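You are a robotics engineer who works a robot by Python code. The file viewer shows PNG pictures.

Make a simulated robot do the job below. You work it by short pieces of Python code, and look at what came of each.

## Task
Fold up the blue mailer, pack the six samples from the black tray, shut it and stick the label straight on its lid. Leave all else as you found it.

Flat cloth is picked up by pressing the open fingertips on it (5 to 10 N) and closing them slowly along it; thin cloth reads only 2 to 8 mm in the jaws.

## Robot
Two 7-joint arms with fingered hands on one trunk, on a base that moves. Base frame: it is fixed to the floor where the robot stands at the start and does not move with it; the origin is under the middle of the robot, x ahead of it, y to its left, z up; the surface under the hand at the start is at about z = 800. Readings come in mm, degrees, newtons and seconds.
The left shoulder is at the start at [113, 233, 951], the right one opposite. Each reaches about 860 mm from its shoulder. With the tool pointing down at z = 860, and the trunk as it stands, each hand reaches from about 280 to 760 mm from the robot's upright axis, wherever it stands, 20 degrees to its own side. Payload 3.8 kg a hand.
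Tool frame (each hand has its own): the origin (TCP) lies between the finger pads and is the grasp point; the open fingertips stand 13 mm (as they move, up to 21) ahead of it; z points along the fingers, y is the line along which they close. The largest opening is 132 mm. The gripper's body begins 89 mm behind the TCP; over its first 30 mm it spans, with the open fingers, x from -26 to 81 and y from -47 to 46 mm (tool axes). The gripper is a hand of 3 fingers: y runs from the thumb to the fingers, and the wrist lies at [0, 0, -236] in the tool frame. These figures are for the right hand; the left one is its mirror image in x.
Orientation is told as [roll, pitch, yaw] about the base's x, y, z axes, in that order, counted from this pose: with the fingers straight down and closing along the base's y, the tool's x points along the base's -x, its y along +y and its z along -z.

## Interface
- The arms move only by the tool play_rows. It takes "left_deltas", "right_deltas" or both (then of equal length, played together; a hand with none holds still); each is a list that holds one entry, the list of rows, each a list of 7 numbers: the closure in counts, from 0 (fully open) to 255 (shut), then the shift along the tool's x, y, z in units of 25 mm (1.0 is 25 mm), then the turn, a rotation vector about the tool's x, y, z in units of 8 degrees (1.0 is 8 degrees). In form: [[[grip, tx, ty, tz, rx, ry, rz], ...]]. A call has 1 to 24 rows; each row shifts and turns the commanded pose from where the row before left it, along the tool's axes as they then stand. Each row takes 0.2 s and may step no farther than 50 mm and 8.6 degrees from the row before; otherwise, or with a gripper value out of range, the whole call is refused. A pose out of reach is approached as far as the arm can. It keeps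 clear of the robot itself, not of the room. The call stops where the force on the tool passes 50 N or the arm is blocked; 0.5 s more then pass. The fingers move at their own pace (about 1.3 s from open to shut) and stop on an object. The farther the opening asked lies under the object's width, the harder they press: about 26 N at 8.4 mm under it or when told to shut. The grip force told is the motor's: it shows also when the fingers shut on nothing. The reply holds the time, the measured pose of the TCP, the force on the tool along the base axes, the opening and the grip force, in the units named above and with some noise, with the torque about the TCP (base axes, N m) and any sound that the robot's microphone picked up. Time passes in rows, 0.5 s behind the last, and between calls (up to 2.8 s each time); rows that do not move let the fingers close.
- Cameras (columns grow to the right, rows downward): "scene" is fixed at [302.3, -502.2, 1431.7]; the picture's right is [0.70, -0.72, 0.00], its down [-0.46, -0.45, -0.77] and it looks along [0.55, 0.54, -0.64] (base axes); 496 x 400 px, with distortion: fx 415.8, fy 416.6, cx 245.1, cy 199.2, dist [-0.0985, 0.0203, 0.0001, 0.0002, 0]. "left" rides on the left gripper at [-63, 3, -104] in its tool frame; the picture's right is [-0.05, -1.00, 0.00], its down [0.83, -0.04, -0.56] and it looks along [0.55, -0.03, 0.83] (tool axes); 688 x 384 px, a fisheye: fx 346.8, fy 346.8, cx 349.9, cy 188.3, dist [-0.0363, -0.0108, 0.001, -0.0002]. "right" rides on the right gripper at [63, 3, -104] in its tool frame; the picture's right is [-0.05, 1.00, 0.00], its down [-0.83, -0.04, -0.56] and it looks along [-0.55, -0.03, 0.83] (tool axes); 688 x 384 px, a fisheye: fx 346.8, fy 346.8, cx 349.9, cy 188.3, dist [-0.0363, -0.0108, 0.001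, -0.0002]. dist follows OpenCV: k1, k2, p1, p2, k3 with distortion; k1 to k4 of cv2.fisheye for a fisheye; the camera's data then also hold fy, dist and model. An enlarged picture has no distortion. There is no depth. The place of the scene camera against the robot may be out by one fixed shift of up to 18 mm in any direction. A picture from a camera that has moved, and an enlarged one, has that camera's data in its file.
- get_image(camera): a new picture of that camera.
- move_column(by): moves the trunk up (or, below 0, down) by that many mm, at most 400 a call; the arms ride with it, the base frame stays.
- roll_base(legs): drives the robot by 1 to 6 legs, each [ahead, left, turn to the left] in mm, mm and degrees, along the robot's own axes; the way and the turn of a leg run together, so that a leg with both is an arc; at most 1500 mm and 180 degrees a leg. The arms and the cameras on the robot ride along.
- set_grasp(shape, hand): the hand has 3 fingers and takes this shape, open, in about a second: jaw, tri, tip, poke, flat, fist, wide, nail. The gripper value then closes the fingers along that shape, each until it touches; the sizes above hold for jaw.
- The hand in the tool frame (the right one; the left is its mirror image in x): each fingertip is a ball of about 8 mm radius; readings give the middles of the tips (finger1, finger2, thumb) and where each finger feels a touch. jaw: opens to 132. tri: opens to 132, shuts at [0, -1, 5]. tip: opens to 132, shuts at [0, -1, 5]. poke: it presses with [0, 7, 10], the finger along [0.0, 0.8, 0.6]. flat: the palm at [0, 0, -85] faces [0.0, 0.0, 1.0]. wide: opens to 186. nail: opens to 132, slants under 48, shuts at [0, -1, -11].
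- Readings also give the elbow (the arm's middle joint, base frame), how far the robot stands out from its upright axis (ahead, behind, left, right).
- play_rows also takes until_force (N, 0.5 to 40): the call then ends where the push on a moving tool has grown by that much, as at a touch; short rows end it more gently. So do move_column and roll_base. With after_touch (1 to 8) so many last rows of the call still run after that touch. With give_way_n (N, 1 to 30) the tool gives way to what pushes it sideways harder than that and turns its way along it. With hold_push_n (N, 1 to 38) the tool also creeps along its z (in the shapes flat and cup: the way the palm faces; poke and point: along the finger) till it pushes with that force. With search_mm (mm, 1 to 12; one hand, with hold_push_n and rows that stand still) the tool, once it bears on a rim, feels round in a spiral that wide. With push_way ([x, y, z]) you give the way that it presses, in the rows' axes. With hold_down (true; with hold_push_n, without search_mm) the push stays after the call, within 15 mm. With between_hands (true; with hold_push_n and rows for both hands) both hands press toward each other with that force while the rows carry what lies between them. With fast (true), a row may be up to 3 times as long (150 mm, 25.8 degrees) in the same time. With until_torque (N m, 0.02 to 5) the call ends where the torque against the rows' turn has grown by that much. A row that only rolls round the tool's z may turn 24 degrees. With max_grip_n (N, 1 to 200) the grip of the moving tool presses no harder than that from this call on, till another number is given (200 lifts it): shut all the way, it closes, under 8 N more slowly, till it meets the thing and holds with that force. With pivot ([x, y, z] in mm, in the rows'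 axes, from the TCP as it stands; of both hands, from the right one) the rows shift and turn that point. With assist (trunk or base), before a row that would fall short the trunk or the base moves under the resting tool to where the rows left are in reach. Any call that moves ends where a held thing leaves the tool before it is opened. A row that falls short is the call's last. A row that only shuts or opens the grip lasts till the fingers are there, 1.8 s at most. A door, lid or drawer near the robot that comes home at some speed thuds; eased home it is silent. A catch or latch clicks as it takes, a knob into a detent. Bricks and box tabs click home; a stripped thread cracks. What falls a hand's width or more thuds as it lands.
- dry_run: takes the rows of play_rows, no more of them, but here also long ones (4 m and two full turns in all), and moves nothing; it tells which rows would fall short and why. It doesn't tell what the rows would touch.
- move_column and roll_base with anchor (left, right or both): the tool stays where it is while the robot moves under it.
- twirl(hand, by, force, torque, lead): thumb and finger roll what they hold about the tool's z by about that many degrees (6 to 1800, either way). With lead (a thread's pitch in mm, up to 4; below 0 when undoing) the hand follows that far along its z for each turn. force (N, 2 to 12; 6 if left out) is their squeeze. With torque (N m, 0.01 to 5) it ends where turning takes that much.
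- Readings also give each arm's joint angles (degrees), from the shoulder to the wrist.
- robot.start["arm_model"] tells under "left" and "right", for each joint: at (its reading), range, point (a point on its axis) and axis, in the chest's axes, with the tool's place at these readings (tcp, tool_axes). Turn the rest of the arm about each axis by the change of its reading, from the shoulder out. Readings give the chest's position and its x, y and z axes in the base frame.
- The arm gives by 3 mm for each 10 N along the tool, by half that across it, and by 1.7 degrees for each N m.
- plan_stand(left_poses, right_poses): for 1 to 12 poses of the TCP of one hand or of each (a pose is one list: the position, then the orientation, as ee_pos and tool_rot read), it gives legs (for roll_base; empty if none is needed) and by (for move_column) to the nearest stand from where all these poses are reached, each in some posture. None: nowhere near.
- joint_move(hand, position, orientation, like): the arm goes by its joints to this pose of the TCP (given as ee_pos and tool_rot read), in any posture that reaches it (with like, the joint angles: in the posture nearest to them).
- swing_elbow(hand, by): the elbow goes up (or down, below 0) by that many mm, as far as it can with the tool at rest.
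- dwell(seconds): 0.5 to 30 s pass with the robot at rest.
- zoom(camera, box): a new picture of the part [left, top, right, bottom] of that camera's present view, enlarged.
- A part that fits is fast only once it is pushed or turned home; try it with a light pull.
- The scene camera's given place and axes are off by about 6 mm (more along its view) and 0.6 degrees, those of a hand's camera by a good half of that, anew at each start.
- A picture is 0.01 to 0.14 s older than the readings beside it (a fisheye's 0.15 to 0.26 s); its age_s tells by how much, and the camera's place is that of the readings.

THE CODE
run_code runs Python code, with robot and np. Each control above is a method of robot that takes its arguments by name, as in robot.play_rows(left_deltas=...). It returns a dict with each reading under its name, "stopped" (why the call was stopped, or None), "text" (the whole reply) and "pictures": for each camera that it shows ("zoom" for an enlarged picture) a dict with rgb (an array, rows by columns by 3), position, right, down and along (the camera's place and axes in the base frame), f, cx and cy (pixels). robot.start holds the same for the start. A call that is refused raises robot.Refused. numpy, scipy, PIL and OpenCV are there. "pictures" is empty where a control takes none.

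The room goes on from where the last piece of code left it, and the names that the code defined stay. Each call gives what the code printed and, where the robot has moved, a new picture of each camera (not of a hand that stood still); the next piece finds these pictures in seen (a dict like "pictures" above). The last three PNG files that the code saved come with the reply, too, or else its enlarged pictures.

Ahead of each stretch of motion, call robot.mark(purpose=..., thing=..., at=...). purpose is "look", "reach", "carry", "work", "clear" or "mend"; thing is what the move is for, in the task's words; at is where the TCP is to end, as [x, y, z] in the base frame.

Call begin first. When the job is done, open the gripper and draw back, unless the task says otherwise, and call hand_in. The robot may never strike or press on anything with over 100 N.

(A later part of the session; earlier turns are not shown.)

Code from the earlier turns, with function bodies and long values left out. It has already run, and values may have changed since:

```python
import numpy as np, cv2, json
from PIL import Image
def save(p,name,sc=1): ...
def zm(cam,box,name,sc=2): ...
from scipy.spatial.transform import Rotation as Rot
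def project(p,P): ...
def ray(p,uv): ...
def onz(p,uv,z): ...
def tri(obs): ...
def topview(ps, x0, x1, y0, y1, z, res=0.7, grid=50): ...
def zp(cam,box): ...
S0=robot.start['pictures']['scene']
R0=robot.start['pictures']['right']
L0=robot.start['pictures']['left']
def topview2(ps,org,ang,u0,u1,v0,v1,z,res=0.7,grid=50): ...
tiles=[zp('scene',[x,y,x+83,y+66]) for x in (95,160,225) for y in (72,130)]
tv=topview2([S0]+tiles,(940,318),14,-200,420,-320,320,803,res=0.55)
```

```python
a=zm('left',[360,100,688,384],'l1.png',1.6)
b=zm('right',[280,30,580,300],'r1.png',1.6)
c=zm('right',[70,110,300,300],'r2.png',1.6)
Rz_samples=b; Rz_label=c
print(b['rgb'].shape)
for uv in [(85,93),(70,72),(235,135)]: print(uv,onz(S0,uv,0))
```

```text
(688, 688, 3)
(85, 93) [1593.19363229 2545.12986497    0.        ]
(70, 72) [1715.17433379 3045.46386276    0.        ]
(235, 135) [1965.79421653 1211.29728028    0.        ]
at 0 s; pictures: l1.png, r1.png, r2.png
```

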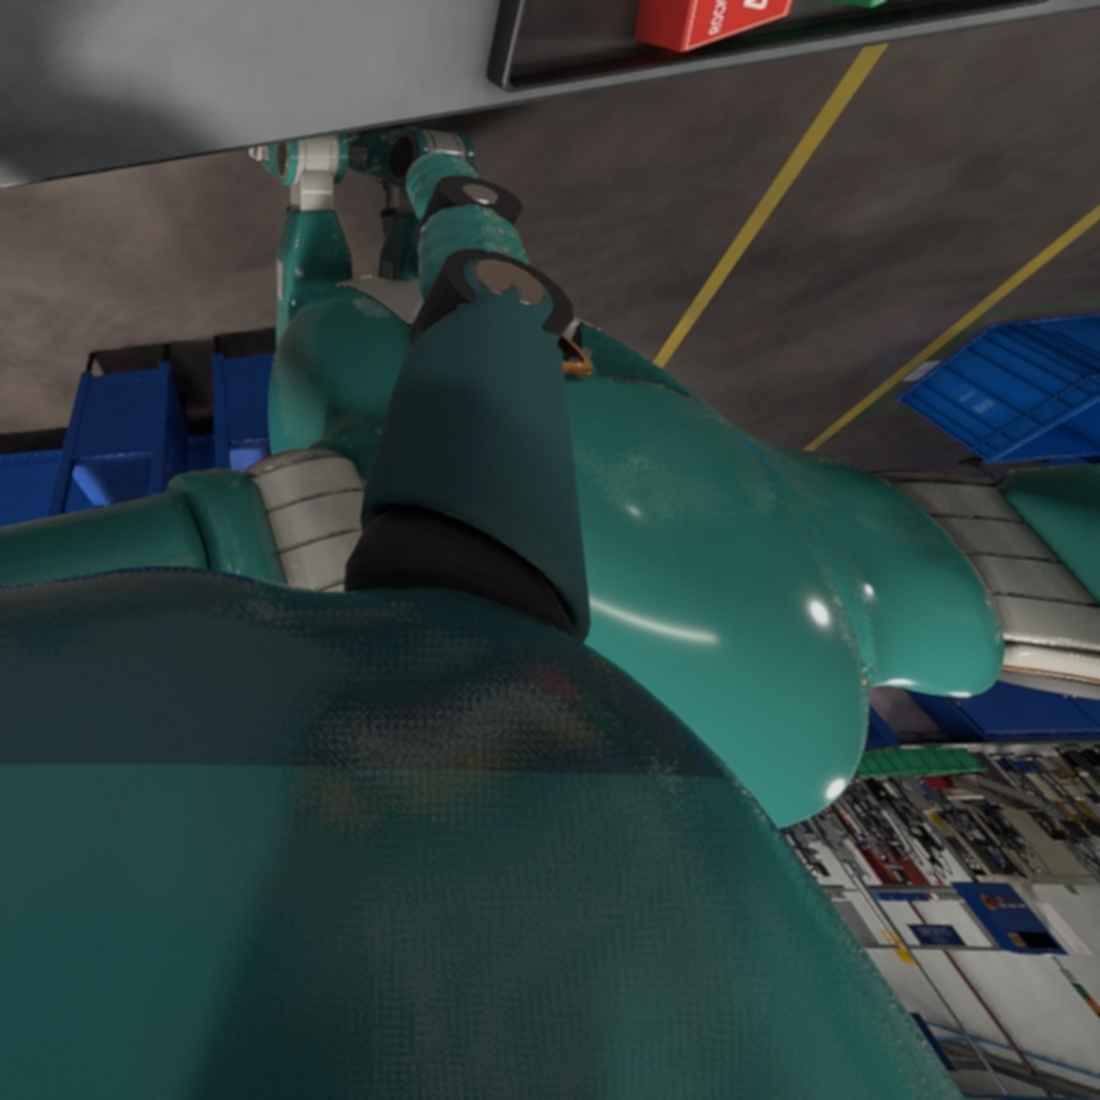

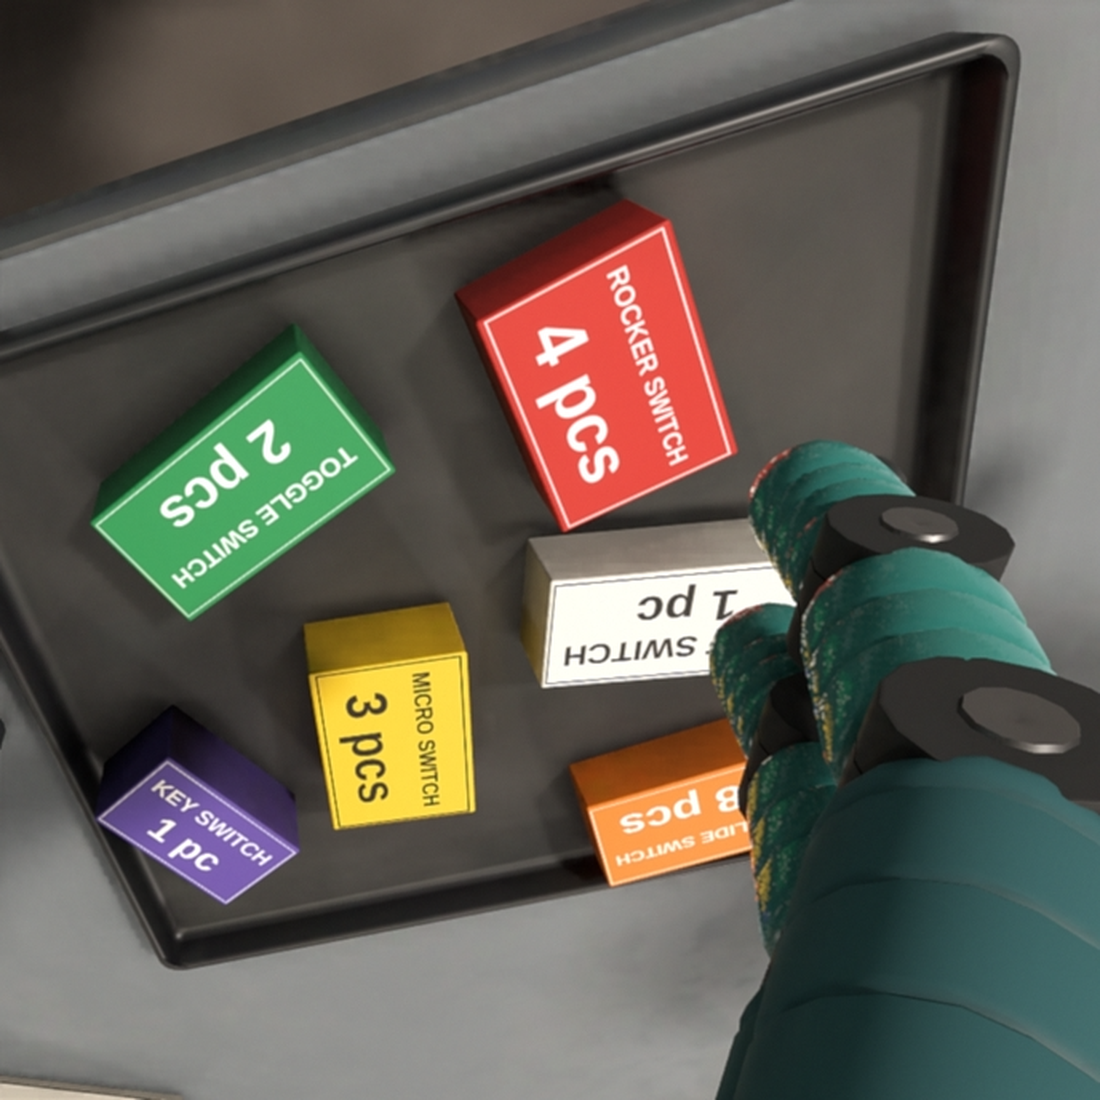

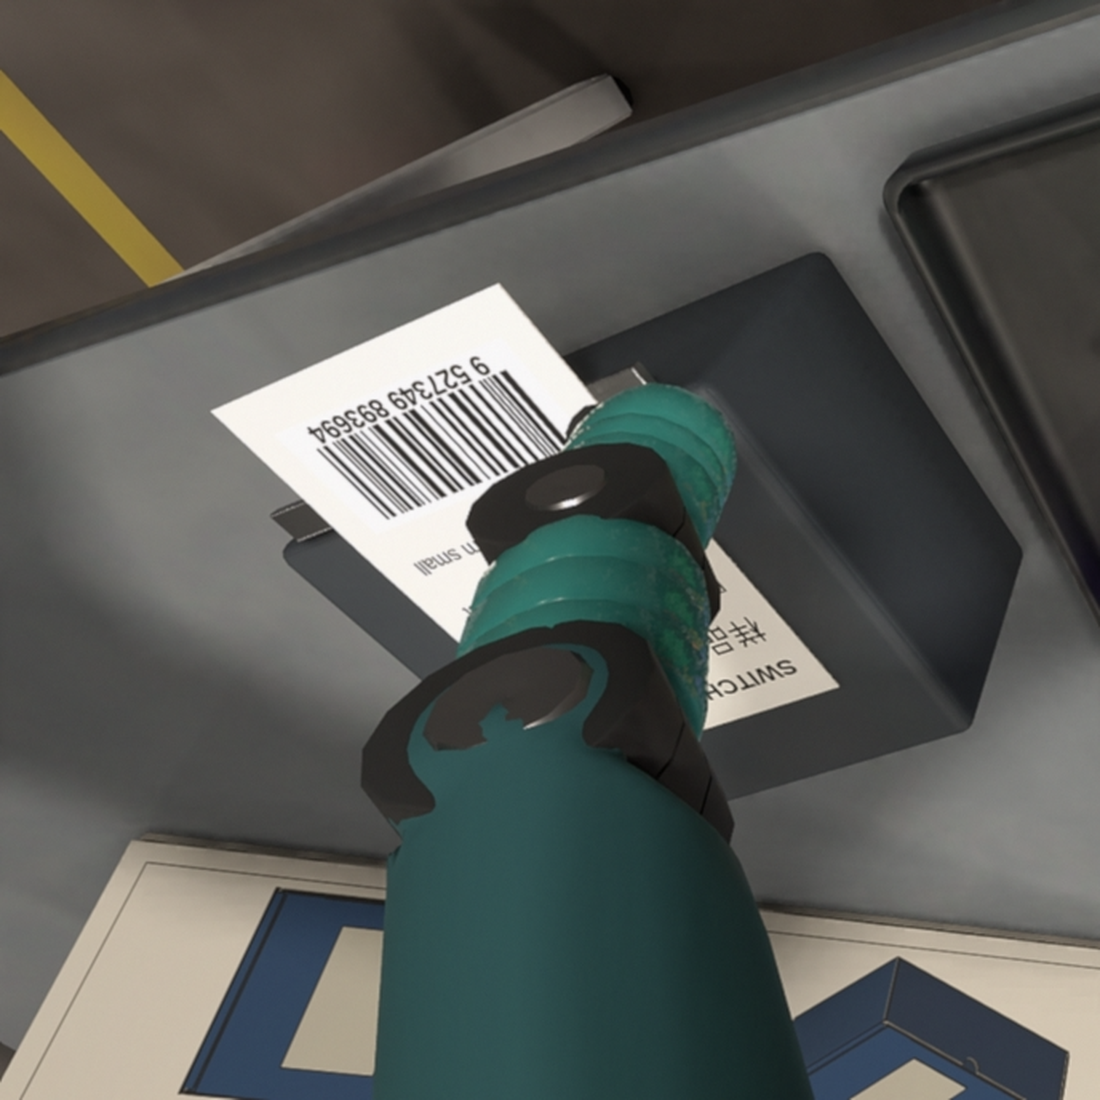

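```python
a=zm('scene',[0,250,130,380],'s1.png',1.6)
b=zm('scene',[0,160,100,260],'s2.png',1.6)
TA=13.5
def Rz(d): return Rot.from_euler('z',d,degrees=True).as_matrix()
def Ry(d): return Rot.from_euler('y',d,degrees=True).as_matrix()
def Rx(d): return Rot.from_euler('x',d,degrees=True).as_matrix()
RT=Rz(TA)
def T2W(p): return RT@np.array(p,float)
def W2T(p): return RT.T@np.array(p,float)
RD=np.diag([-1.,1,-1])
def rpy2R(r): return Rot.from_euler('xyz',r,degrees=True).as_matrix()@RD
def R2rpy(R): return Rot.from_matrix(R@RD).as_euler('xyz',degrees=True)
for uv in [(25,357),(0,312),(13,322),(40,300)]: print(uv,W2T(onz(S0,uv,0)).round())
for uv in [(610,85),(190,270)]: print(W2T(onz(Rz_label,np.array(uv)/1.6,0)).round())
for P in [(860,90,805),(950,90,805),(1100,250,805)]:
    print(P,robot.plan_stand(right_poses=[list(T2W(P))+[0,0,TA]]))
```

```text
(25, 357) [422. 562.   0.]
(0, 312) [497. 827.   0.]
(13, 322) [497. 737.   0.]
(40, 300) [632. 731.   0.]
[ 440. -778.    0.]
[  478. -1321.     0.]
(860, 90, 805) {'stopped': None, 'text': 'legs: [[225.0, 150.0, 0.0], [0.0, 0.0, 30.0]]\nby: 100.0', 'legs': [[225.0, 150.0, 0.0], [0.0, 0.0, 30.0]], 'by': 100.0, 'pictures': {}}
(950, 90, 805) {'stopped': None, 'text': 'legs: [[300.0, 300.0, 0.0], [0.0, 0.0, 30.0]]\nby: 200.0', 'legs': [[300.0, 300.0, 0.0], [0.0, 0.0, 30.0]], 'by': 200.0, 'pictures': {}}
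(1100, 250, 805) {'stopped': None, 'text': 'legs: [[525.0, 900.0, 0.0]]\nby: 100.0', 'legs': [[525.0, 900.0, 0.0]], 'by': 100.0, 'pictures': {}}
at 0 s; pictures: scene, s1.png, s2.png
```

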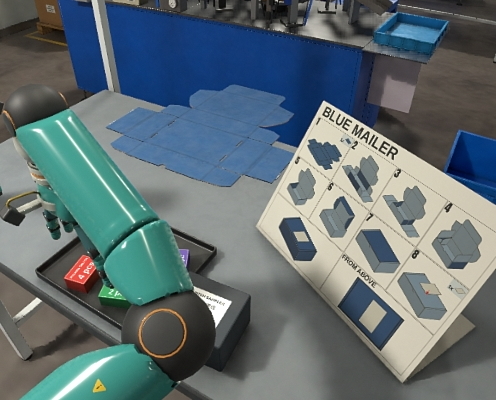

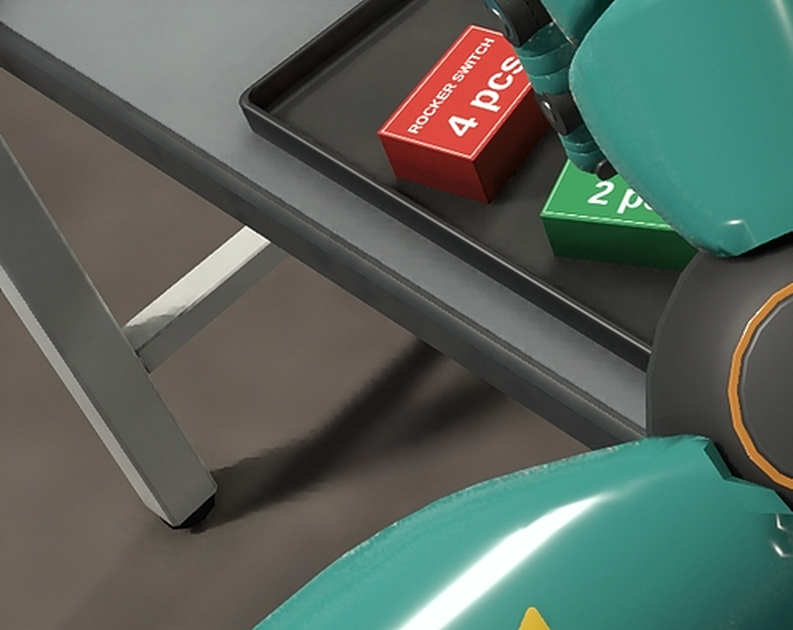

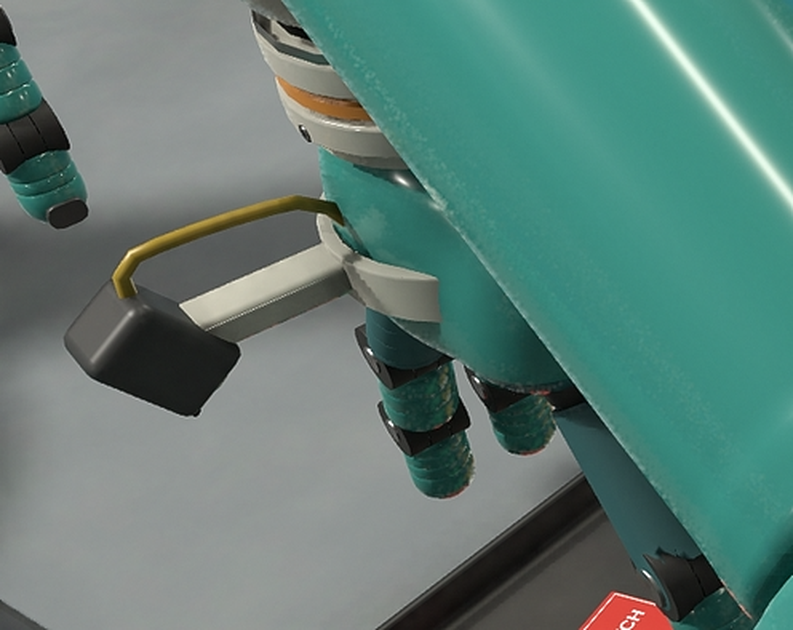

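```python
a=zm('scene',[-20,150,50,206],'s1.png',2)
b=zm('scene',[60,220,130,276],'s2.png',2)
c=zm('right',[130,140,245,255],'r2.png',1.4)
AM=robot.start['arm_model']
def fk(side,q,chest=None):
    m=AM[side]; R=np.eye(3); t=np.zeros(3); pts=[]
    for i in range(7):
        p=np.array(m['point'][i]); ax=np.array(m['axis'][i]); ax=ax/np.linalg.norm(ax)
        pts.append(R@p+t)
        Ri=Rot.from_rotvec(ax*np.radians(q[i]-m['at'][i])).as_matrix()
        t=t+R@(p-Ri@p); R=R@Ri
    P=R@np.array(m['tcp'])+t; RR=R@np.array(m['tool_axes']).T
    if chest is not None:
        c,A=chest; P=c+A@P; RR=A@RR; pts=[c+A@x for x in pts]
    return P,RR,np.array(pts)
def chest_of(r): return np.array(r['chest position']),np.array(r['chest axes']).T
for s in ('left','right'):
    P,R,pts=fk(s,robot.start[s+'_joint angles'],chest_of(robot.start)); print(P.round(1),R2rpy(R).round(1)); print(pts.round())
```

```text
Traceback (most recent call last):
  File "code9", line 2, in <module>
    a=zm('scene',[-20,150,50,206],'s1.png',2)
  File "code2", line 3, in zm
    z=robot.zoom(camera=cam,box=box); p=z['pictures']['zoom']; save(p,name,sc); return p
Refused: -20 is not a number from 0 to 496
at 0 s; pictures: none, as the robot has not moved
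```

```python
a=zm('scene',[0,170,50,210],'s1.png',1.6)
b=zm('scene',[70,235,130,290],'s2.png',1.6)
AM=robot.start['arm_model']
def fk(side,q,chest=None):
    m=AM[side]; R=np.eye(3); t=np.zeros(3); pts=[]
    for i in range(7):
        p=np.array(m['point'][i]); ax=np.array(m['axis'][i]); ax=ax/np.linalg.norm(ax)
        pts.append(R@p+t)
        Ri=Rot.from_rotvec(ax*np.radians(q[i]-m['at'][i])).as_matrix()
        t=t+R@(p-Ri@p); R=R@Ri
    P=R@np.array(m['tcp'])+t; RR=R@np.array(m['tool_axes']).T
    if chest is not None:
        c,A=chest; P=c+A@P; RR=A@RR; pts=[c+A@x for x in pts]
    return P,RR,np.array(pts)
def chest_of(r): return np.array(r['chest position']),np.array(r['chest axes']).T
for s in ('left','right'):
    P,R,pts=fk(s,robot.start[s+'_joint angles'],chest_of(robot.start)); print(P.round(1),R2rpy(R).round(1)); print(pts.round())
```

```text
[400.6 327.3 951.6] [0.  0.1 0.1]
[[  82.  175.  934.]
 [ 113.  234.  951.]
 [ 140.  324.  975.]
 [ 224.  523. 1048.]
 [ 291.  474. 1102.]
 [ 401.  327. 1188.]
 [ 401.  327. 1133.]]
[438.4 -22.4 957.3] [-0.1 -0.1  0. ]
[[  82. -172.  934.]
 [ 113. -231.  954.]
 [ 202. -256.  981.]
 [ 414. -287. 1058.]
 [ 440. -205. 1108.]
 [ 438.  -22. 1194.]
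 [ 438.  -22. 1139.]]
at 0 s; pictures: s1.png, s2.png
```

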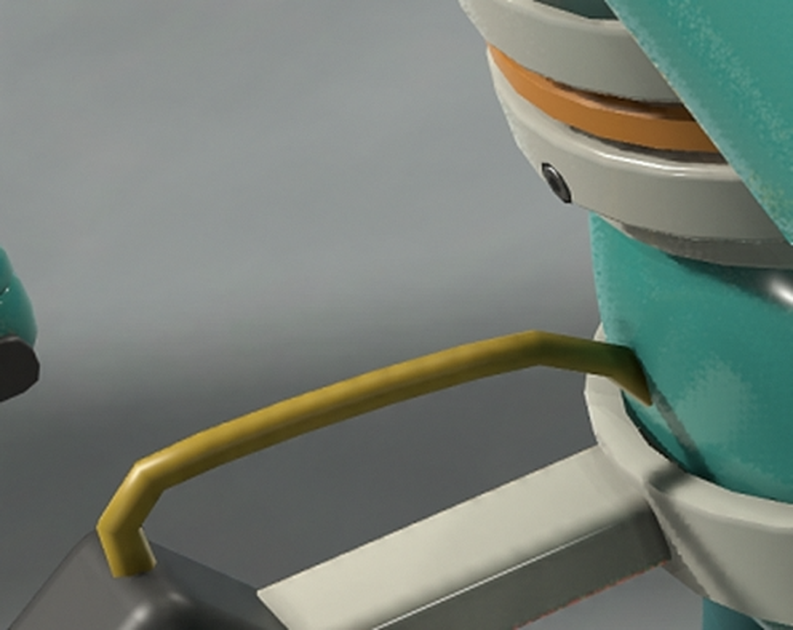

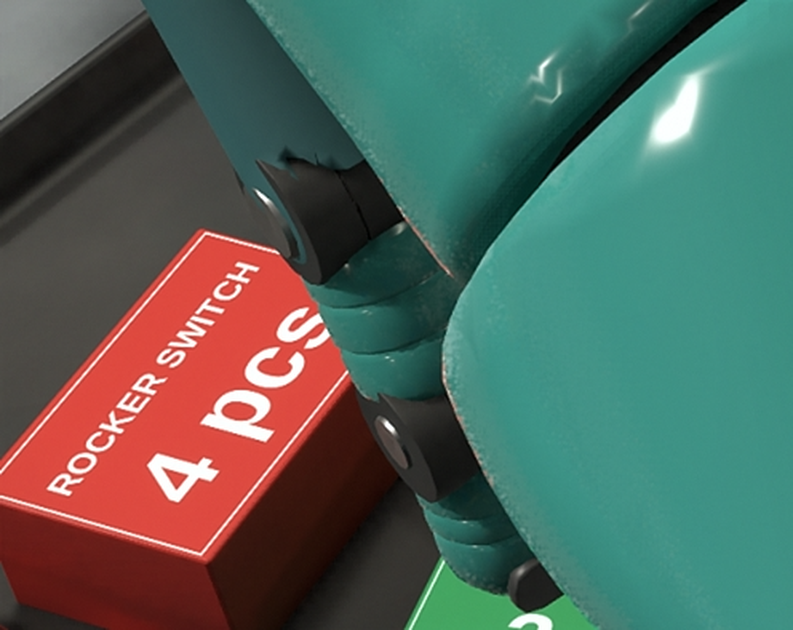

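```python
def ps(l=None,r=None):
    kw={}
    if l: kw['left_poses']=[list(map(float,T2W(P)))+[0,0,TA] for P in l]
    if r: kw['right_poses']=[list(map(float,T2W(P)))+[0,0,TA] for P in r]
    o=robot.plan_stand(**kw)
    if o.get('legs') is None: return o['text']
    L=o['legs']; xy=L[0][:2] if L else [0,0]; h=sum(x[2] for x in L)
    return W2T(list(xy)+[0])[:2].round(),h,o['by']
for u in (750,800,850,900,950,1000,1050,1100,1150):
    print(u,ps(l=[(u,100,805)],r=[(u,-200,805)]), '|', ps(r=[(u,-200,805)]))
```

```text
750 (array([236.,  20.]), 0.0, 100.0) | (array([146., -35.]), 15.0, 0.0)
800 (array([219., -53.]), 15.0, 100.0) | (array([146., -35.]), 30.0, 0.0)
850 (array([365., -88.]), 15.0, 200.0) | (array([254.,  93.]), 15.0, 100.0)
900 (array([365., -88.]), 15.0, 200.0) | (array([254.,  93.]), 30.0, 100.0)
950 (array([365., -88.]), 15.0, 200.0) | (array([236.,  20.]), 60.0, 100.0)
1000 (array([1307.,  303.]), -90.0, 200.0) | (array([309.,   3.]), 60.0, 200.0)
1050 (array([1307.,  303.]), -90.0, 200.0) | (array([309.,   3.]), 60.0, 200.0)
1100 (array([1307.,  303.]), -60.0, 200.0) | (array([1307.,  303.]), -60.0, 200.0)
1150 (array([1307.,  303.]), -60.0, 200.0) | (array([1307.,  303.]), -60.0, 200.0)
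at 0 s; pictures: scene
```

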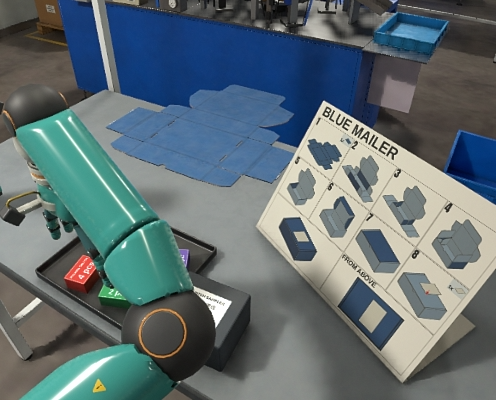

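```python
from scipy.interpolate import PchipInterpolator
from scipy.spatial.transform import Slerp
from scipy.optimize import least_squares
ST=dict(robot.start); GR={'left':0.,'right':0.}; LOG=[]
def upd(r,show=True):
    for k,v in r.items():
        if k not in('pictures','text'): ST[k]=v
    LOG.append({k:v for k,v in r.items() if k!='pictures'})
    if show: status(r)
    return r
def pose(s): return np.array(ST[s+'_ee_pos'],float),rpy2R(ST[s+'_tool_rot'])
def status(r):
    print('t',r.get('clock'),'stopped:',r.get('stopped'))
    known=('clock','left_','right_','trunk travel','robot x','stands out','chest ')
    for l in r['text'].split('\n'):
        if not l.startswith(known) or 'touch' in l or 'mean' in l: print('  >',l)
    for s in('left','right'):
        if s+'_ee_pos' in r:
            P,R=pose(s); print(' ',s[0].upper(),'T',W2T(P).round(1),'rpyT',R2rpy(RT.T@R).round(1),'F_T',W2T(r[s+'_contact_force']).round(1),'w',r[s+'_gripper_width'],'gf',r[s+'_finger_force'],'q',np.round(r[s+'_joint angles']).astype(int).tolist())
def G(w): return float(np.clip(255*(1-w/132.),0,255))
def ang(Ra,Rb): return np.degrees(Rot.from_matrix(Ra.T@Rb).magnitude())
def sample(start,wps,step=40,astep=7.5,n=None,ease=True,lin=False):
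    pts=[start]+list(wps)
    c=[0]
    for A,B in zip(pts[:-1],pts[1:]):
        st=B[3] if len(B)>3 else step
        c.append(c[-1]+max(np.linalg.norm(B[0]-A[0])/st,ang(A[1],B[1])/astep,abs(B[2]-A[2])/60.,1e-3))
    c=np.array(c); Ps=np.array([p[0] for p in pts])
    f=(lambda t:np.stack([np.interp(t,c,Ps[:,i]) for i in range(3)],-1)) if (lin or len(pts)<3) else PchipInterpolator(c,Ps)
    sl=Slerp(c,Rot.from_matrix([p[1] for p in pts]))
    if n is None: n=int(np.ceil(c[-1]+(1 if ease and c[-1]>2 else 0)))
    w=np.ones(n)
    if ease and n>3: w[0]=w[-1]=0.5
    t=np.minimum(np.cumsum(w)/w.sum()*c[-1],c[-1])
    return [(f(x),sl(x).as_matrix(),float(np.interp(x,c,[p[2] for p in pts]))) for x in t]
def torows(start,seq):
    P,R=start[0],start[1]; rows=[]
    for Q,S,g in seq:
        rows.append([float(round(g,1))]+list(map(float,R.T@(Q-P)/25))+list(map(float,np.degrees(Rot.from_matrix(R.T@S).as_rotvec())/8))); P,R=Q,S
    return rows
def cur(s): P,R=pose(s); return (P,R,GR[s])
def build(left=None,right=None,hold=0,**kw):
    W={s:w for s,w in(('left',left),('right',right)) if w}
    n=max(len(sample(cur(s),w,**kw)) for s,w in W.items())
    while True:
        seq={s:sample(cur(s),w,n=n,**kw) for s,w in W.items()}
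        for s in seq: seq[s]+= [seq[s][-1]]*hold
        rows={s:torows(cur(s),seq[s]) for s in W}
        if all(np.linalg.norm(r[1:4])<1.98 and np.linalg.norm(r[4:])<1.06 for s in W for r in rows[s]): return seq,rows
        n+=1
def dry(left=None,right=None,**kw):
    seq,rows=build(left,right,**kw); n=len(next(iter(rows.values())))
    if n>24:
        idx=np.unique(np.round(np.linspace(0,n-1,24)).astype(int)); rows={s:torows(cur(s),[seq[s][i] for i in idx]) for s in seq}
    o=robot.dry_run(**{s+'_deltas':[r] for s,r in rows.items()}); print('dry',n,'rows:',o['text']); return seq
def go(left=None,right=None,opts={},show=True,**kw):
    seq,rows=build(left,right,**kw); n=len(next(iter(rows.values())))
    k=int(np.ceil(n/24)); cuts=np.round(np.linspace(0,n,k+1)).astype(int)
    for i0,i1 in zip(cuts[:-1],cuts[1:]):
        r=robot.play_rows(**{s+'_deltas':[rows[s][i0:i1]] for s in rows},**opts)
        for s in rows: GR[s]=rows[s][i1-1][0]
        upd(r,show and (i1==n or bool(r['stopped'])))
        if r['stopped']: break
    return r
def TP(p,rpy=None,w=None,R=None,step=None):
    RR=RT@(rpy2R(rpy) if R is None else R)
    o=(T2W(p),RR,G(w))
    return o if step is None else o+(step,)
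def mark(purpose,thing,at): robot.mark(purpose=purpose,thing=thing,at=[float(x) for x in at])
def base_to(u,v,h=TA,**kw):
    x,y,hh=ST['robot x, y, heading']; d=Rz(hh).T@(T2W([u,v,0])-np.array([x,y,0]))
    return d[:2],h-hh
mark('reach','blue mailer',T2W([945,47,830]))
r=upd(robot.move_column(by=100)); print(r['text'])
Rv1=zp('right',[250,60,560,320]); Rv1l=zp('right',[110,120,320,320]); save(Rv1,'r1.png',1.3)
```

```text
t 1.8 stopped: None
  L T [ 465.1  223.7 1049.8] rpyT [ -0.2   0.2 -13.5] F_T [ 0.2 -0.4  0.8] w 131.9 gf 0.1 q [123, 98, -55, 111, -60, 115, -38]
  R T [ 420.7 -125.4 1055.9] rpyT [  0.    0.  -13.5] F_T [-0.3  0.7 -0.7] w 132.0 gf 0.0 q [132, 44, -54, 93, 110, -115, -3]
clock: 1.8
left_ee_pos: [400.0, 326.1, 1049.8]
left_tool_rot: [-0.2, 0.2, 0.0]
left_contact_force: [0.3, -0.3, 0.8]
left_torque: [0.0, 0.02, -0.03]
left_gripper_width: 131.9
left_finger_force: 0.1
left_shape: jaw
left_fingertips: [[-12.0, 74.4, 5.3], [11.3, 73.9, 4.7], [-0.6, -74.7, 3.3]]
left_joint angles: [123.2, 97.5, -54.6, 111.4, -60.4, 114.9, -38.3]
left_elbow: [215.6, 514.1, 1147.4]
right_ee_pos: [438.3, -23.7, 1055.9]
right_tool_rot: [0.0, 0.0, 0.0]
right_contact_force: [-0.5, 0.6, -0.7]
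right_torque: [0.01, -0.01, 0.01]
right_gripper_width: 132.0
right_finger_force: 0.0
right_shape: jaw
right_fingertips: [[11.8, 73.7, 5.1], [-11.5, 73.8, 4.6], [0.5, -75.4, 4.3]]
right_joint angles: [132.5, 43.7, -53.9, 93.1, 110.2, -115.2, -3.2]
right_elbow: [395.6, -288.3, 1156.8]
trunk travel left (down, up): [-340.0, 142.0]
robot x, y, heading: [1.9, -0.4, -0.3]
stands out: [491.0, 280.0, 584.0, 355.0]
chest position: [47.7, 0.5, 1040.2]
chest axes: [[0.8676, -0.0001, -0.4972], [0.0, 1.0, -0.0001], [0.4972, 0.0001, 0.8676]]
at 2 s; pictures: scene, right, left, r1.png
```

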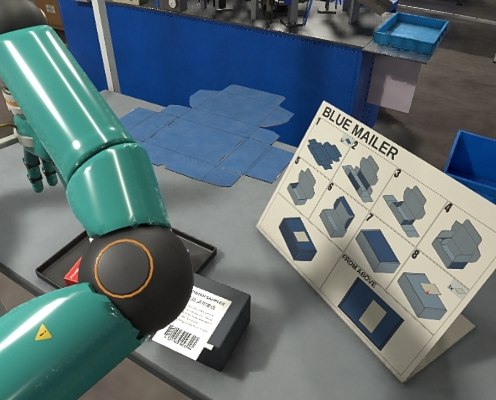

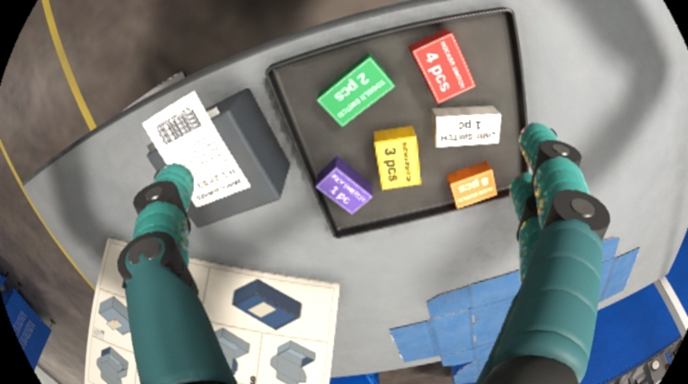

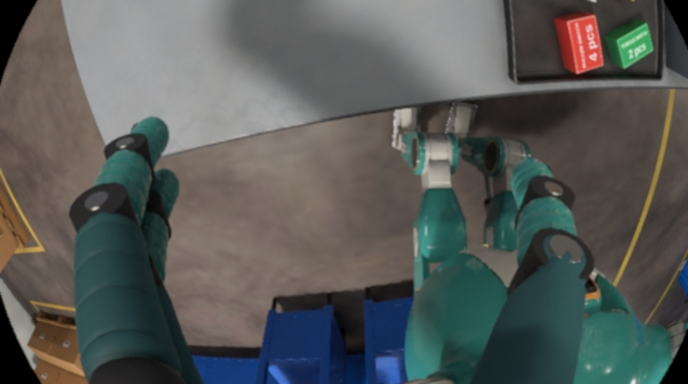

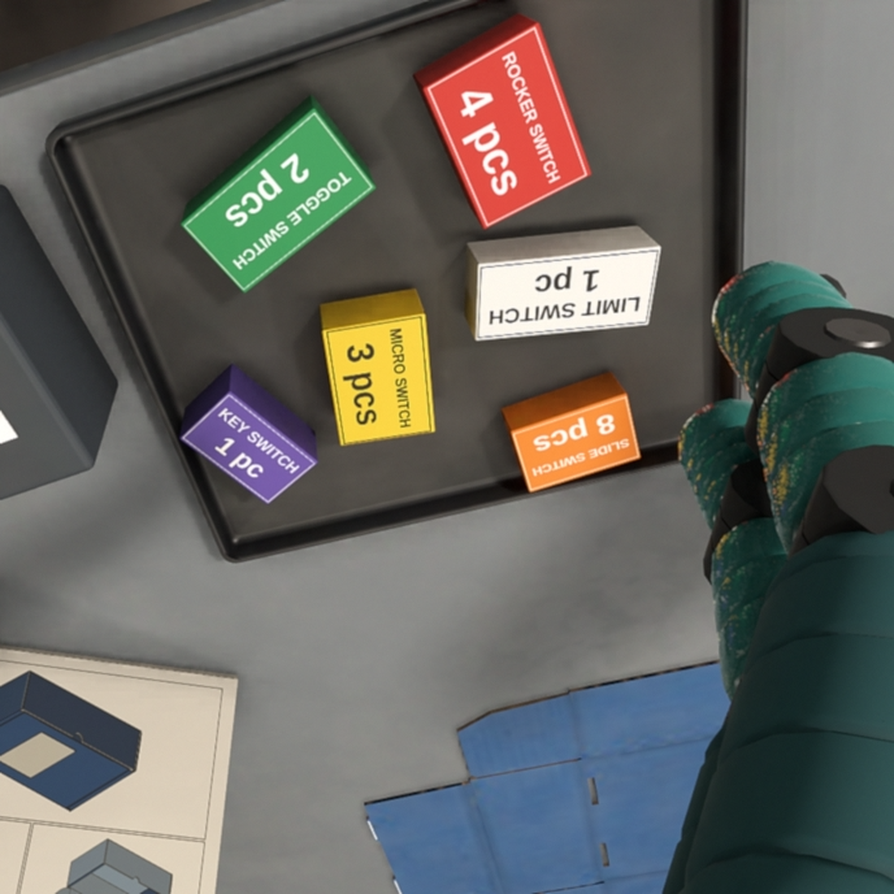

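```python
S1=seen['scene']; R1=seen['right']; L1=seen['left']
Sl=zm('scene',[140,275,260,380],'s1.png',2)
save(Rv1l,'r2.png',1.3)
for uv in [(403,108),(460,104),(435,150)]: print(uv,onz(L1,uv,0).round(), onz(L1,uv,400).round())
Lz=zp('left',[40,0,300,220])
Image.fromarray(topview2([L1,Lz],(0,0),TA,300,700,-100,700,800,res=0.8)).save('topL.png')
```

```text
(403, 108) [ 44. 112.   0.] [190. 187. 400.]
(460, 104) [ 80. -98.   0.] [213.  50. 400.]
(435, 150) [-117.  -34.    0.] [ 85.  92. 400.]
at 2 s; pictures: s1.png, r2.png, topL.png
```

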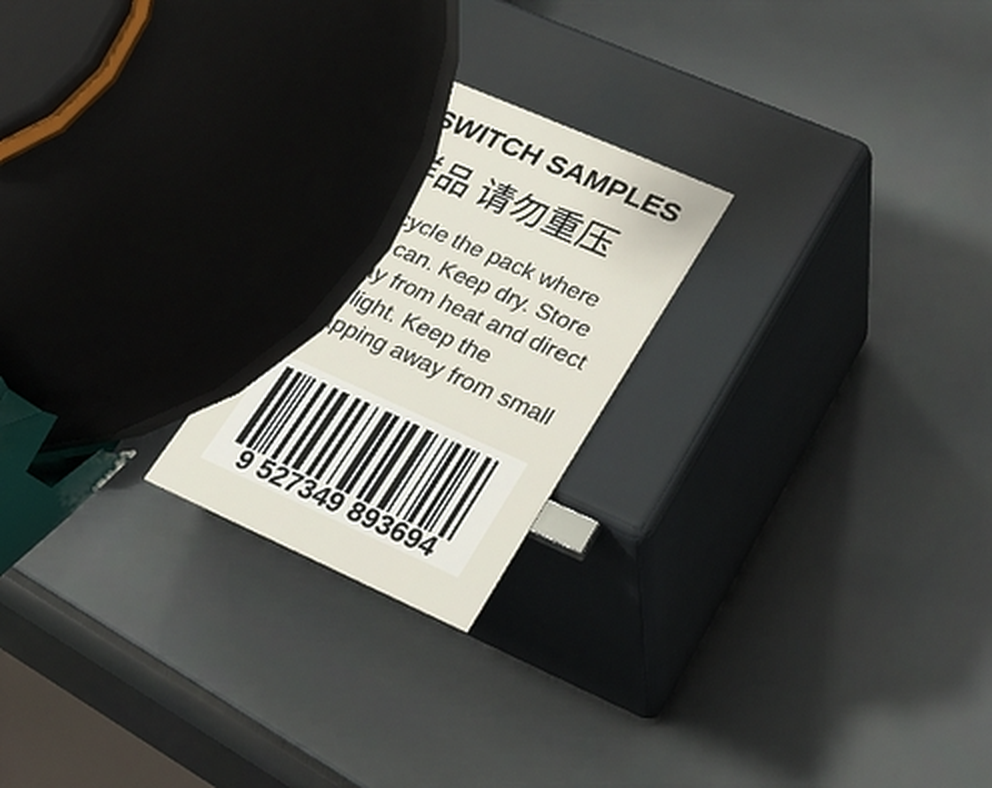

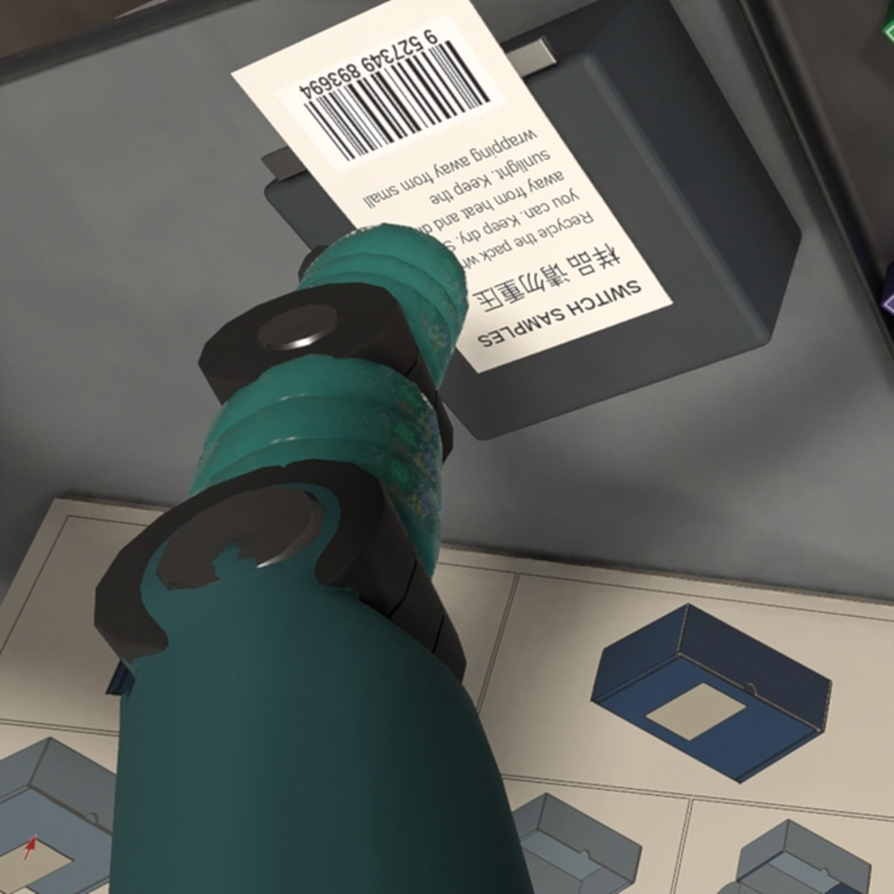

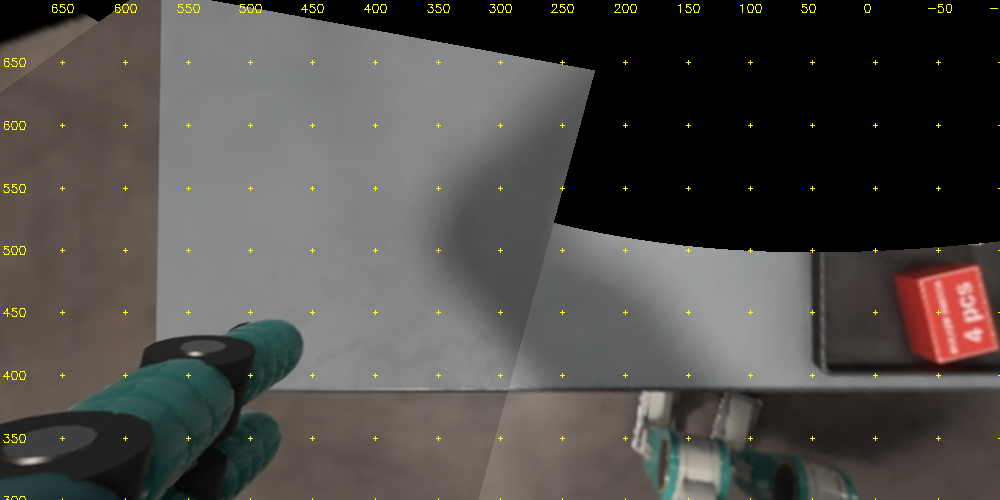

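```python
def chest_at(u,v,h=TA,cx=45.8,cz=1040.2,pitch=29.8):
    R=Rz(h); return T2W([u,v,0])+R@np.array([cx,0,cz]), R@Ry(pitch)
def ik(side,P,R,chest,q0,wq=0.02):
    lo,hi=np.array(AM[side]['range']).T
    q0=np.clip(np.array(q0,float),lo+.5,hi-.5)
    def f(q):
        p,r,_=fk(side,q,chest)
        return np.r_[p-P,3*np.degrees(Rot.from_matrix(R.T@r).as_rotvec()),wq*(q-q0)]
    o=least_squares(f,q0,bounds=(lo,hi),max_nfev=60)
    return o.x,np.linalg.norm(o.fun[:3]),np.linalg.norm(o.fun[3:6])/3
def ikpath(side,seq,chest,q0=None,every=1):
    q=ST[side+'_joint angles'] if q0 is None else q0
    for i,s in enumerate(seq):
        q,e,ea=ik(side,s[0],s[1],chest,q)
        if i%every==0 or i==len(seq)-1 or e>2:
            print(i,W2T(s[0]).round(),'err %.1f %.1f'%(e,ea),q.round().astype(int).tolist(),'elbow',W2T(fk(side,q,chest)[2][3]).round())
    return q
def frame(z,x=None,y=None):
    z=np.array(z,float); z/=np.linalg.norm(z)
    if x is not None:
        x=np.array(x,float); x=x-z*(x@z); x/=np.linalg.norm(x); y=np.cross(z,x)
    else:
        y=np.array(y,float); y=y-z*(y@z); y/=np.linalg.norm(y); x=np.cross(y,z)
    return np.stack([x,y,z],1)
def backpose(al,uc,vc,r=55,b=110,tilt=14,up=None):
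    a_=np.radians(al); d=np.array([np.cos(a_),0,np.sin(a_)]); n=np.array([-np.sin(a_),0,np.cos(a_)])  # n: inner normal
    if up is None: up=np.interp(al,[0,90],[0,20])
    z=np.array([0,-1.,0])+np.tan(np.radians(tilt))*n-np.tan(np.radians(up))*d
    R=frame(z,x=n)
    ball=np.array([uc+80,vc+b,803])+r*d-11*n
    return TP(ball-R@np.array([12,8,5]),R=R,w=0)
for (ur,vr) in [(110,490),(140,490),(140,540)]:
    ch=chest_at(ur,vr); print('stand',ur,vr)
    q=ikpath('left',sample(TP([480,760,1000],[0,0,0],132),[TP([600,760,900],[-45,0,0],60),backpose(0,525,480)],astep=15,step=100),ch,every=10)
    ikpath('left',[backpose(al,525,480) for al in range(0,131,20)],ch,q)
    ikpath('right',[TP([485,440,811],[0,-20,0],100)],ch)
ikpath('right',[TP([945,47,811],[0,-25,0],100)],chest_at(200,290))
```

```text
stand 110 490
0 [504. 763. 981.] err 0.0 0.0 [116, 99, -58, 122, -60, 97, -34] elbow [ 317. 1013. 1136.]
10 [668. 592. 779.] err 0.0 0.0 [74, 51, -68, 58, 11, 77, -36] elbow [426. 899. 879.]
0 [668. 592. 779.] err 0.0 0.0 [74, 51, -68, 58, 11, 77, -36] elbow [426. 899. 879.]
1 [672. 591. 802.] err 0.0 0.0 [79, 48, -67, 49, 4, 87, -48] elbow [449. 876. 893.]
2 [669. 591. 825.] err 0.0 0.0 [84, 50, -67, 50, -4, 89, -61] elbow [461. 877. 917.]
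3 [657. 590. 846.] err 0.0 0.0 [87, 56, -65, 60, -12, 84, -73] elbow [458. 901. 946.]
4 [639. 590. 861.] err 0.0 0.0 [87, 64, -62, 76, -21, 74, -82] elbow [440. 936. 975.]
5 [617. 589. 869.] err 0.0 0.0 [84, 73, -58, 93, -28, 61, -91] elbow [410. 970. 995.]
6 [594. 589. 870.] err 0.0 0.0 [78, 80, -54, 107, -33, 47, -104] elbow [ 375.  997. 1005.]
0 [485. 440. 811.] err 0.0 0.0 [106, 45, -69, 139, 69, -103, 24] elbow [ 511.  162. 1012.]
stand 140 490
0 [504. 763. 981.] err 0.0 0.0 [117, 104, -57, 128, -57, 96, -33] elbow [ 324. 1020. 1141.]
10 [668. 592. 779.] err 0.0 0.0 [74, 57, -75, 68, 18, 74, -43] elbow [447. 923. 897.]
0 [668. 592. 779.] err 0.0 0.0 [74, 57, -75, 68, 18, 74, -43] elbow [447. 923. 897.]
1 [672. 591. 802.] err 0.0 0.0 [79, 55, -74, 62, 10, 81, -54] elbow [467. 907. 908.]
2 [669. 591. 825.] err 0.0 0.0 [83, 57, -73, 63, 2, 83, -65] elbow [477. 909. 932.]
3 [657. 590. 846.] err 0.0 0.0 [87, 62, -71, 72, -7, 78, -76] elbow [473. 927. 962.]
4 [639. 590. 861.] err 0.0 0.0 [88, 70, -68, 86, -16, 68, -85] elbow [455. 956. 994.]
5 [617. 589. 869.] err 0.0 0.0 [86, 78, -65, 101, -23, 55, -95] elbow [ 425.  985. 1017.]
6 [594. 589. 870.] err 0.0 0.0 [80, 86, -60, 114, -28, 42, -108] elbow [ 391. 1008. 1029.]
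0 [485. 440. 811.] err 0.0 0.0 [107, 42, -70, 143, 69, -106, 31] elbow [ 545.  178. 1007.]
stand 140 540
0 [504. 763. 981.] err 0.0 0.0 [119, 94, -56, 129, -57, 95, -21] elbow [ 373. 1051. 1138.]
10 [668. 592. 779.] err 0.0 0.0 [72, 52, -68, 70, 11, 66, -40] elbow [447. 955. 874.]
0 [668. 592. 779.] err 0.0 0.0 [72, 52, -68, 70, 11, 66, -40] elbow [447. 955. 874.]
1 [672. 591. 802.] err 0.0 0.0 [77, 50, -67, 64, 4, 74, -51] elbow [469. 939. 888.]
2 [669. 591. 825.] err 0.0 0.0 [82, 52, -66, 65, -4, 77, -61] elbow [481. 940. 912.]
3 [657. 590. 846.] err 0.0 0.0 [85, 57, -64, 74, -13, 72, -71] elbow [482. 958. 941.]
4 [639. 590. 861.] err 0.0 0.0 [86, 64, -62, 87, -23, 63, -78] elbow [469. 985. 971.]
5 [617. 589. 869.] err 0.0 0.0 [85, 72, -60, 102, -32, 51, -85] elbow [ 446. 1014.  992.]
6 [594. 589. 870.] err 0.0 0.0 [80, 78, -57, 116, -40, 37, -95] elbow [ 418. 1039. 1002.]
0 [485. 440. 811.] err 10.4 4.6 [94, 46, -56, 144, 71, -115, 20] elbow [521. 185. 956.]
0 [945.  47. 811.] err 0.0 0.0 [107, 56, -71, 66, 75, -67, -53] elbow [ 581.  -93. 1036.]
at 2 s; pictures: none, as the robot has not moved
```

```python
def leg_to(u,v,h=TA):
    x,y,hh=ST['robot x, y, heading']; d=Rz(hh).T@(T2W([u,v,0])-np.array([x,y,0])); dh=h-hh
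    d=Rz(-dh/2)@d/np.sinc(np.radians(dh/2)/np.pi)
    return [float(d[0]),float(d[1]),float(dh)]
def where(): x,y,h=ST['robot x, y, heading']; print('robot T',W2T([x,y,0])[:2].round(1),round(h-TA,1),'chest',W2T(ST['chest position']).round())
mark('reach','blue mailer',T2W([945,47,830]))
r=upd(robot.roll_base(legs=[leg_to(200,290)])); where()
Rv2=[zp('right',[x,y,x+230,y+190]) for x in (130,330) for y in (40,194)]
R2=robot.get_image(camera='right')['pictures']['right']
Image.fromarray(topview2([R2]+Rv2,(0,0),TA,380,1200,-300,620,803,res=0.9)).save('top.png')
```

```text
t 5.2 stopped: None
  L T [ 594.6  615.7 1051.9] rpyT [-0.1  0.   0.4] F_T [ 0.5  0.3 -0.2] w 131.9 gf 0.1 q [123, 97, -54, 111, -60, 115, -38]
  R T [ 637.1  268.1 1057.8] rpyT [ 0.1 -0.1  0.5] F_T [-0.2 -0.6 -0.4] w 132.0 gf 0.0 q [133, 44, -54, 93, 110, -115, -3]
robot T [199.4 285.8] 0.2 chest [ 246.  288. 1041.]
at 5 s; pictures: scene, right, left, top.png
```

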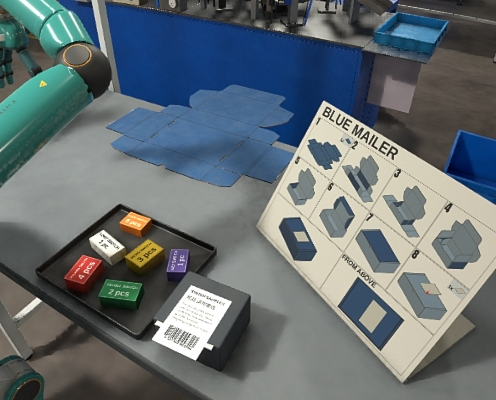

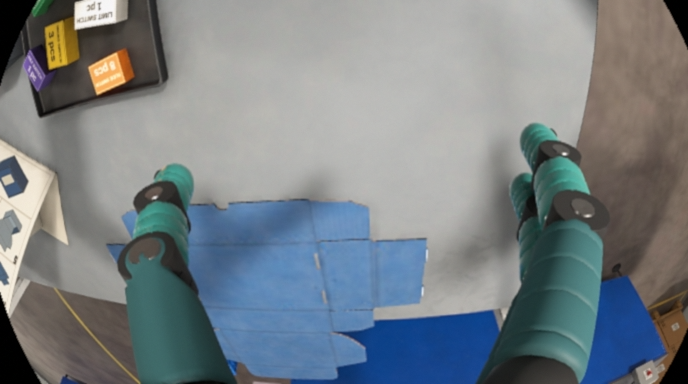

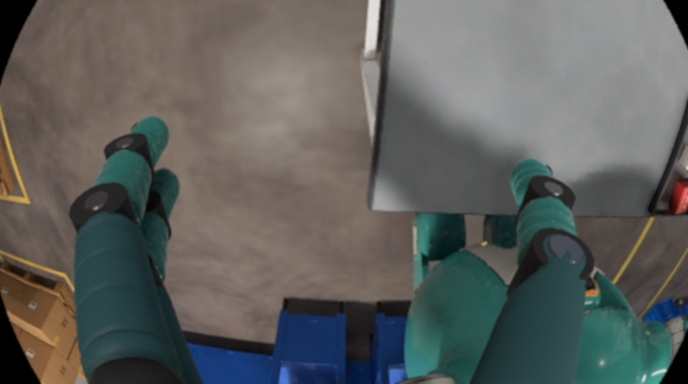

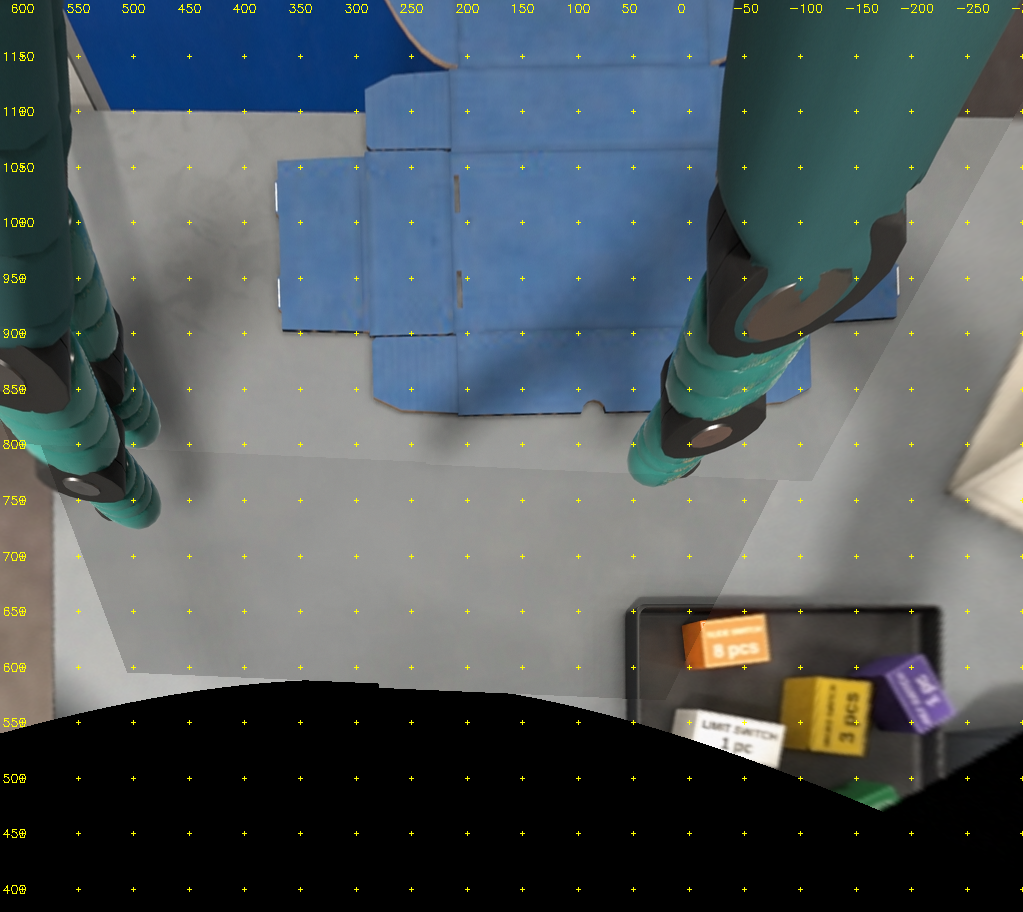

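```python
Ss=zm('scene',[50,195,200,320],'s1.png',2); Sl2=zp('scene',[140,275,260,380]); S2=robot.get_image(camera='scene')['pictures']['scene']
Rh=Rx(2.0)@rpy2R([0,-22,0])
for t in ([12,63,9],[-12,63,9],[0,-63,8]): print((Rh@np.array(t)).round(1))
mark('reach','blue mailer',T2W([942,58,822]))
w=[TP([860,90,930],R=rpy2R([1,-15,0]),w=120),TP([942,58,836],R=Rh,w=110)]
dry(right=w)
r=go(right=w)
print(r['right_fingertips'])
```

```text
[ -7.8  63.4 -10.6]
[14.5 63.1 -1.6]
[  3.  -62.7  -9.6]
dry 13 rows: every row is in reach
right fingertips at the last pose, as now bent (base frame): [[875.0, 345.0, 829.0], [897.0, 350.0, 838.0], [921.0, 203.0, 829.0]]
t 8.3 stopped: None
  > right joints allow a turn about the tool's z of: [230.0, -110.0]
  L T [ 594.9  616.9 1052.1] rpyT [-0.1  0.   0.4] F_T [-0.3 -0.5  0.3] w 131.9 gf 0.1 q [124, 97, -54, 111, -60, 115, -38]
  R T [940.9  55.5 834.8] rpyT [  2.1 -22.1  -0.5] F_T [-0.5  0.1 -0.8] w 107.2 gf 0.0 q [112, 57, -75, 64, 83, -70, -55]
[[11.6, 60.9, 6.1], [-12.4, 60.2, 6.2], [0.5, -59.2, 4.9]]
at 8 s; pictures: scene, right, s1.png
```

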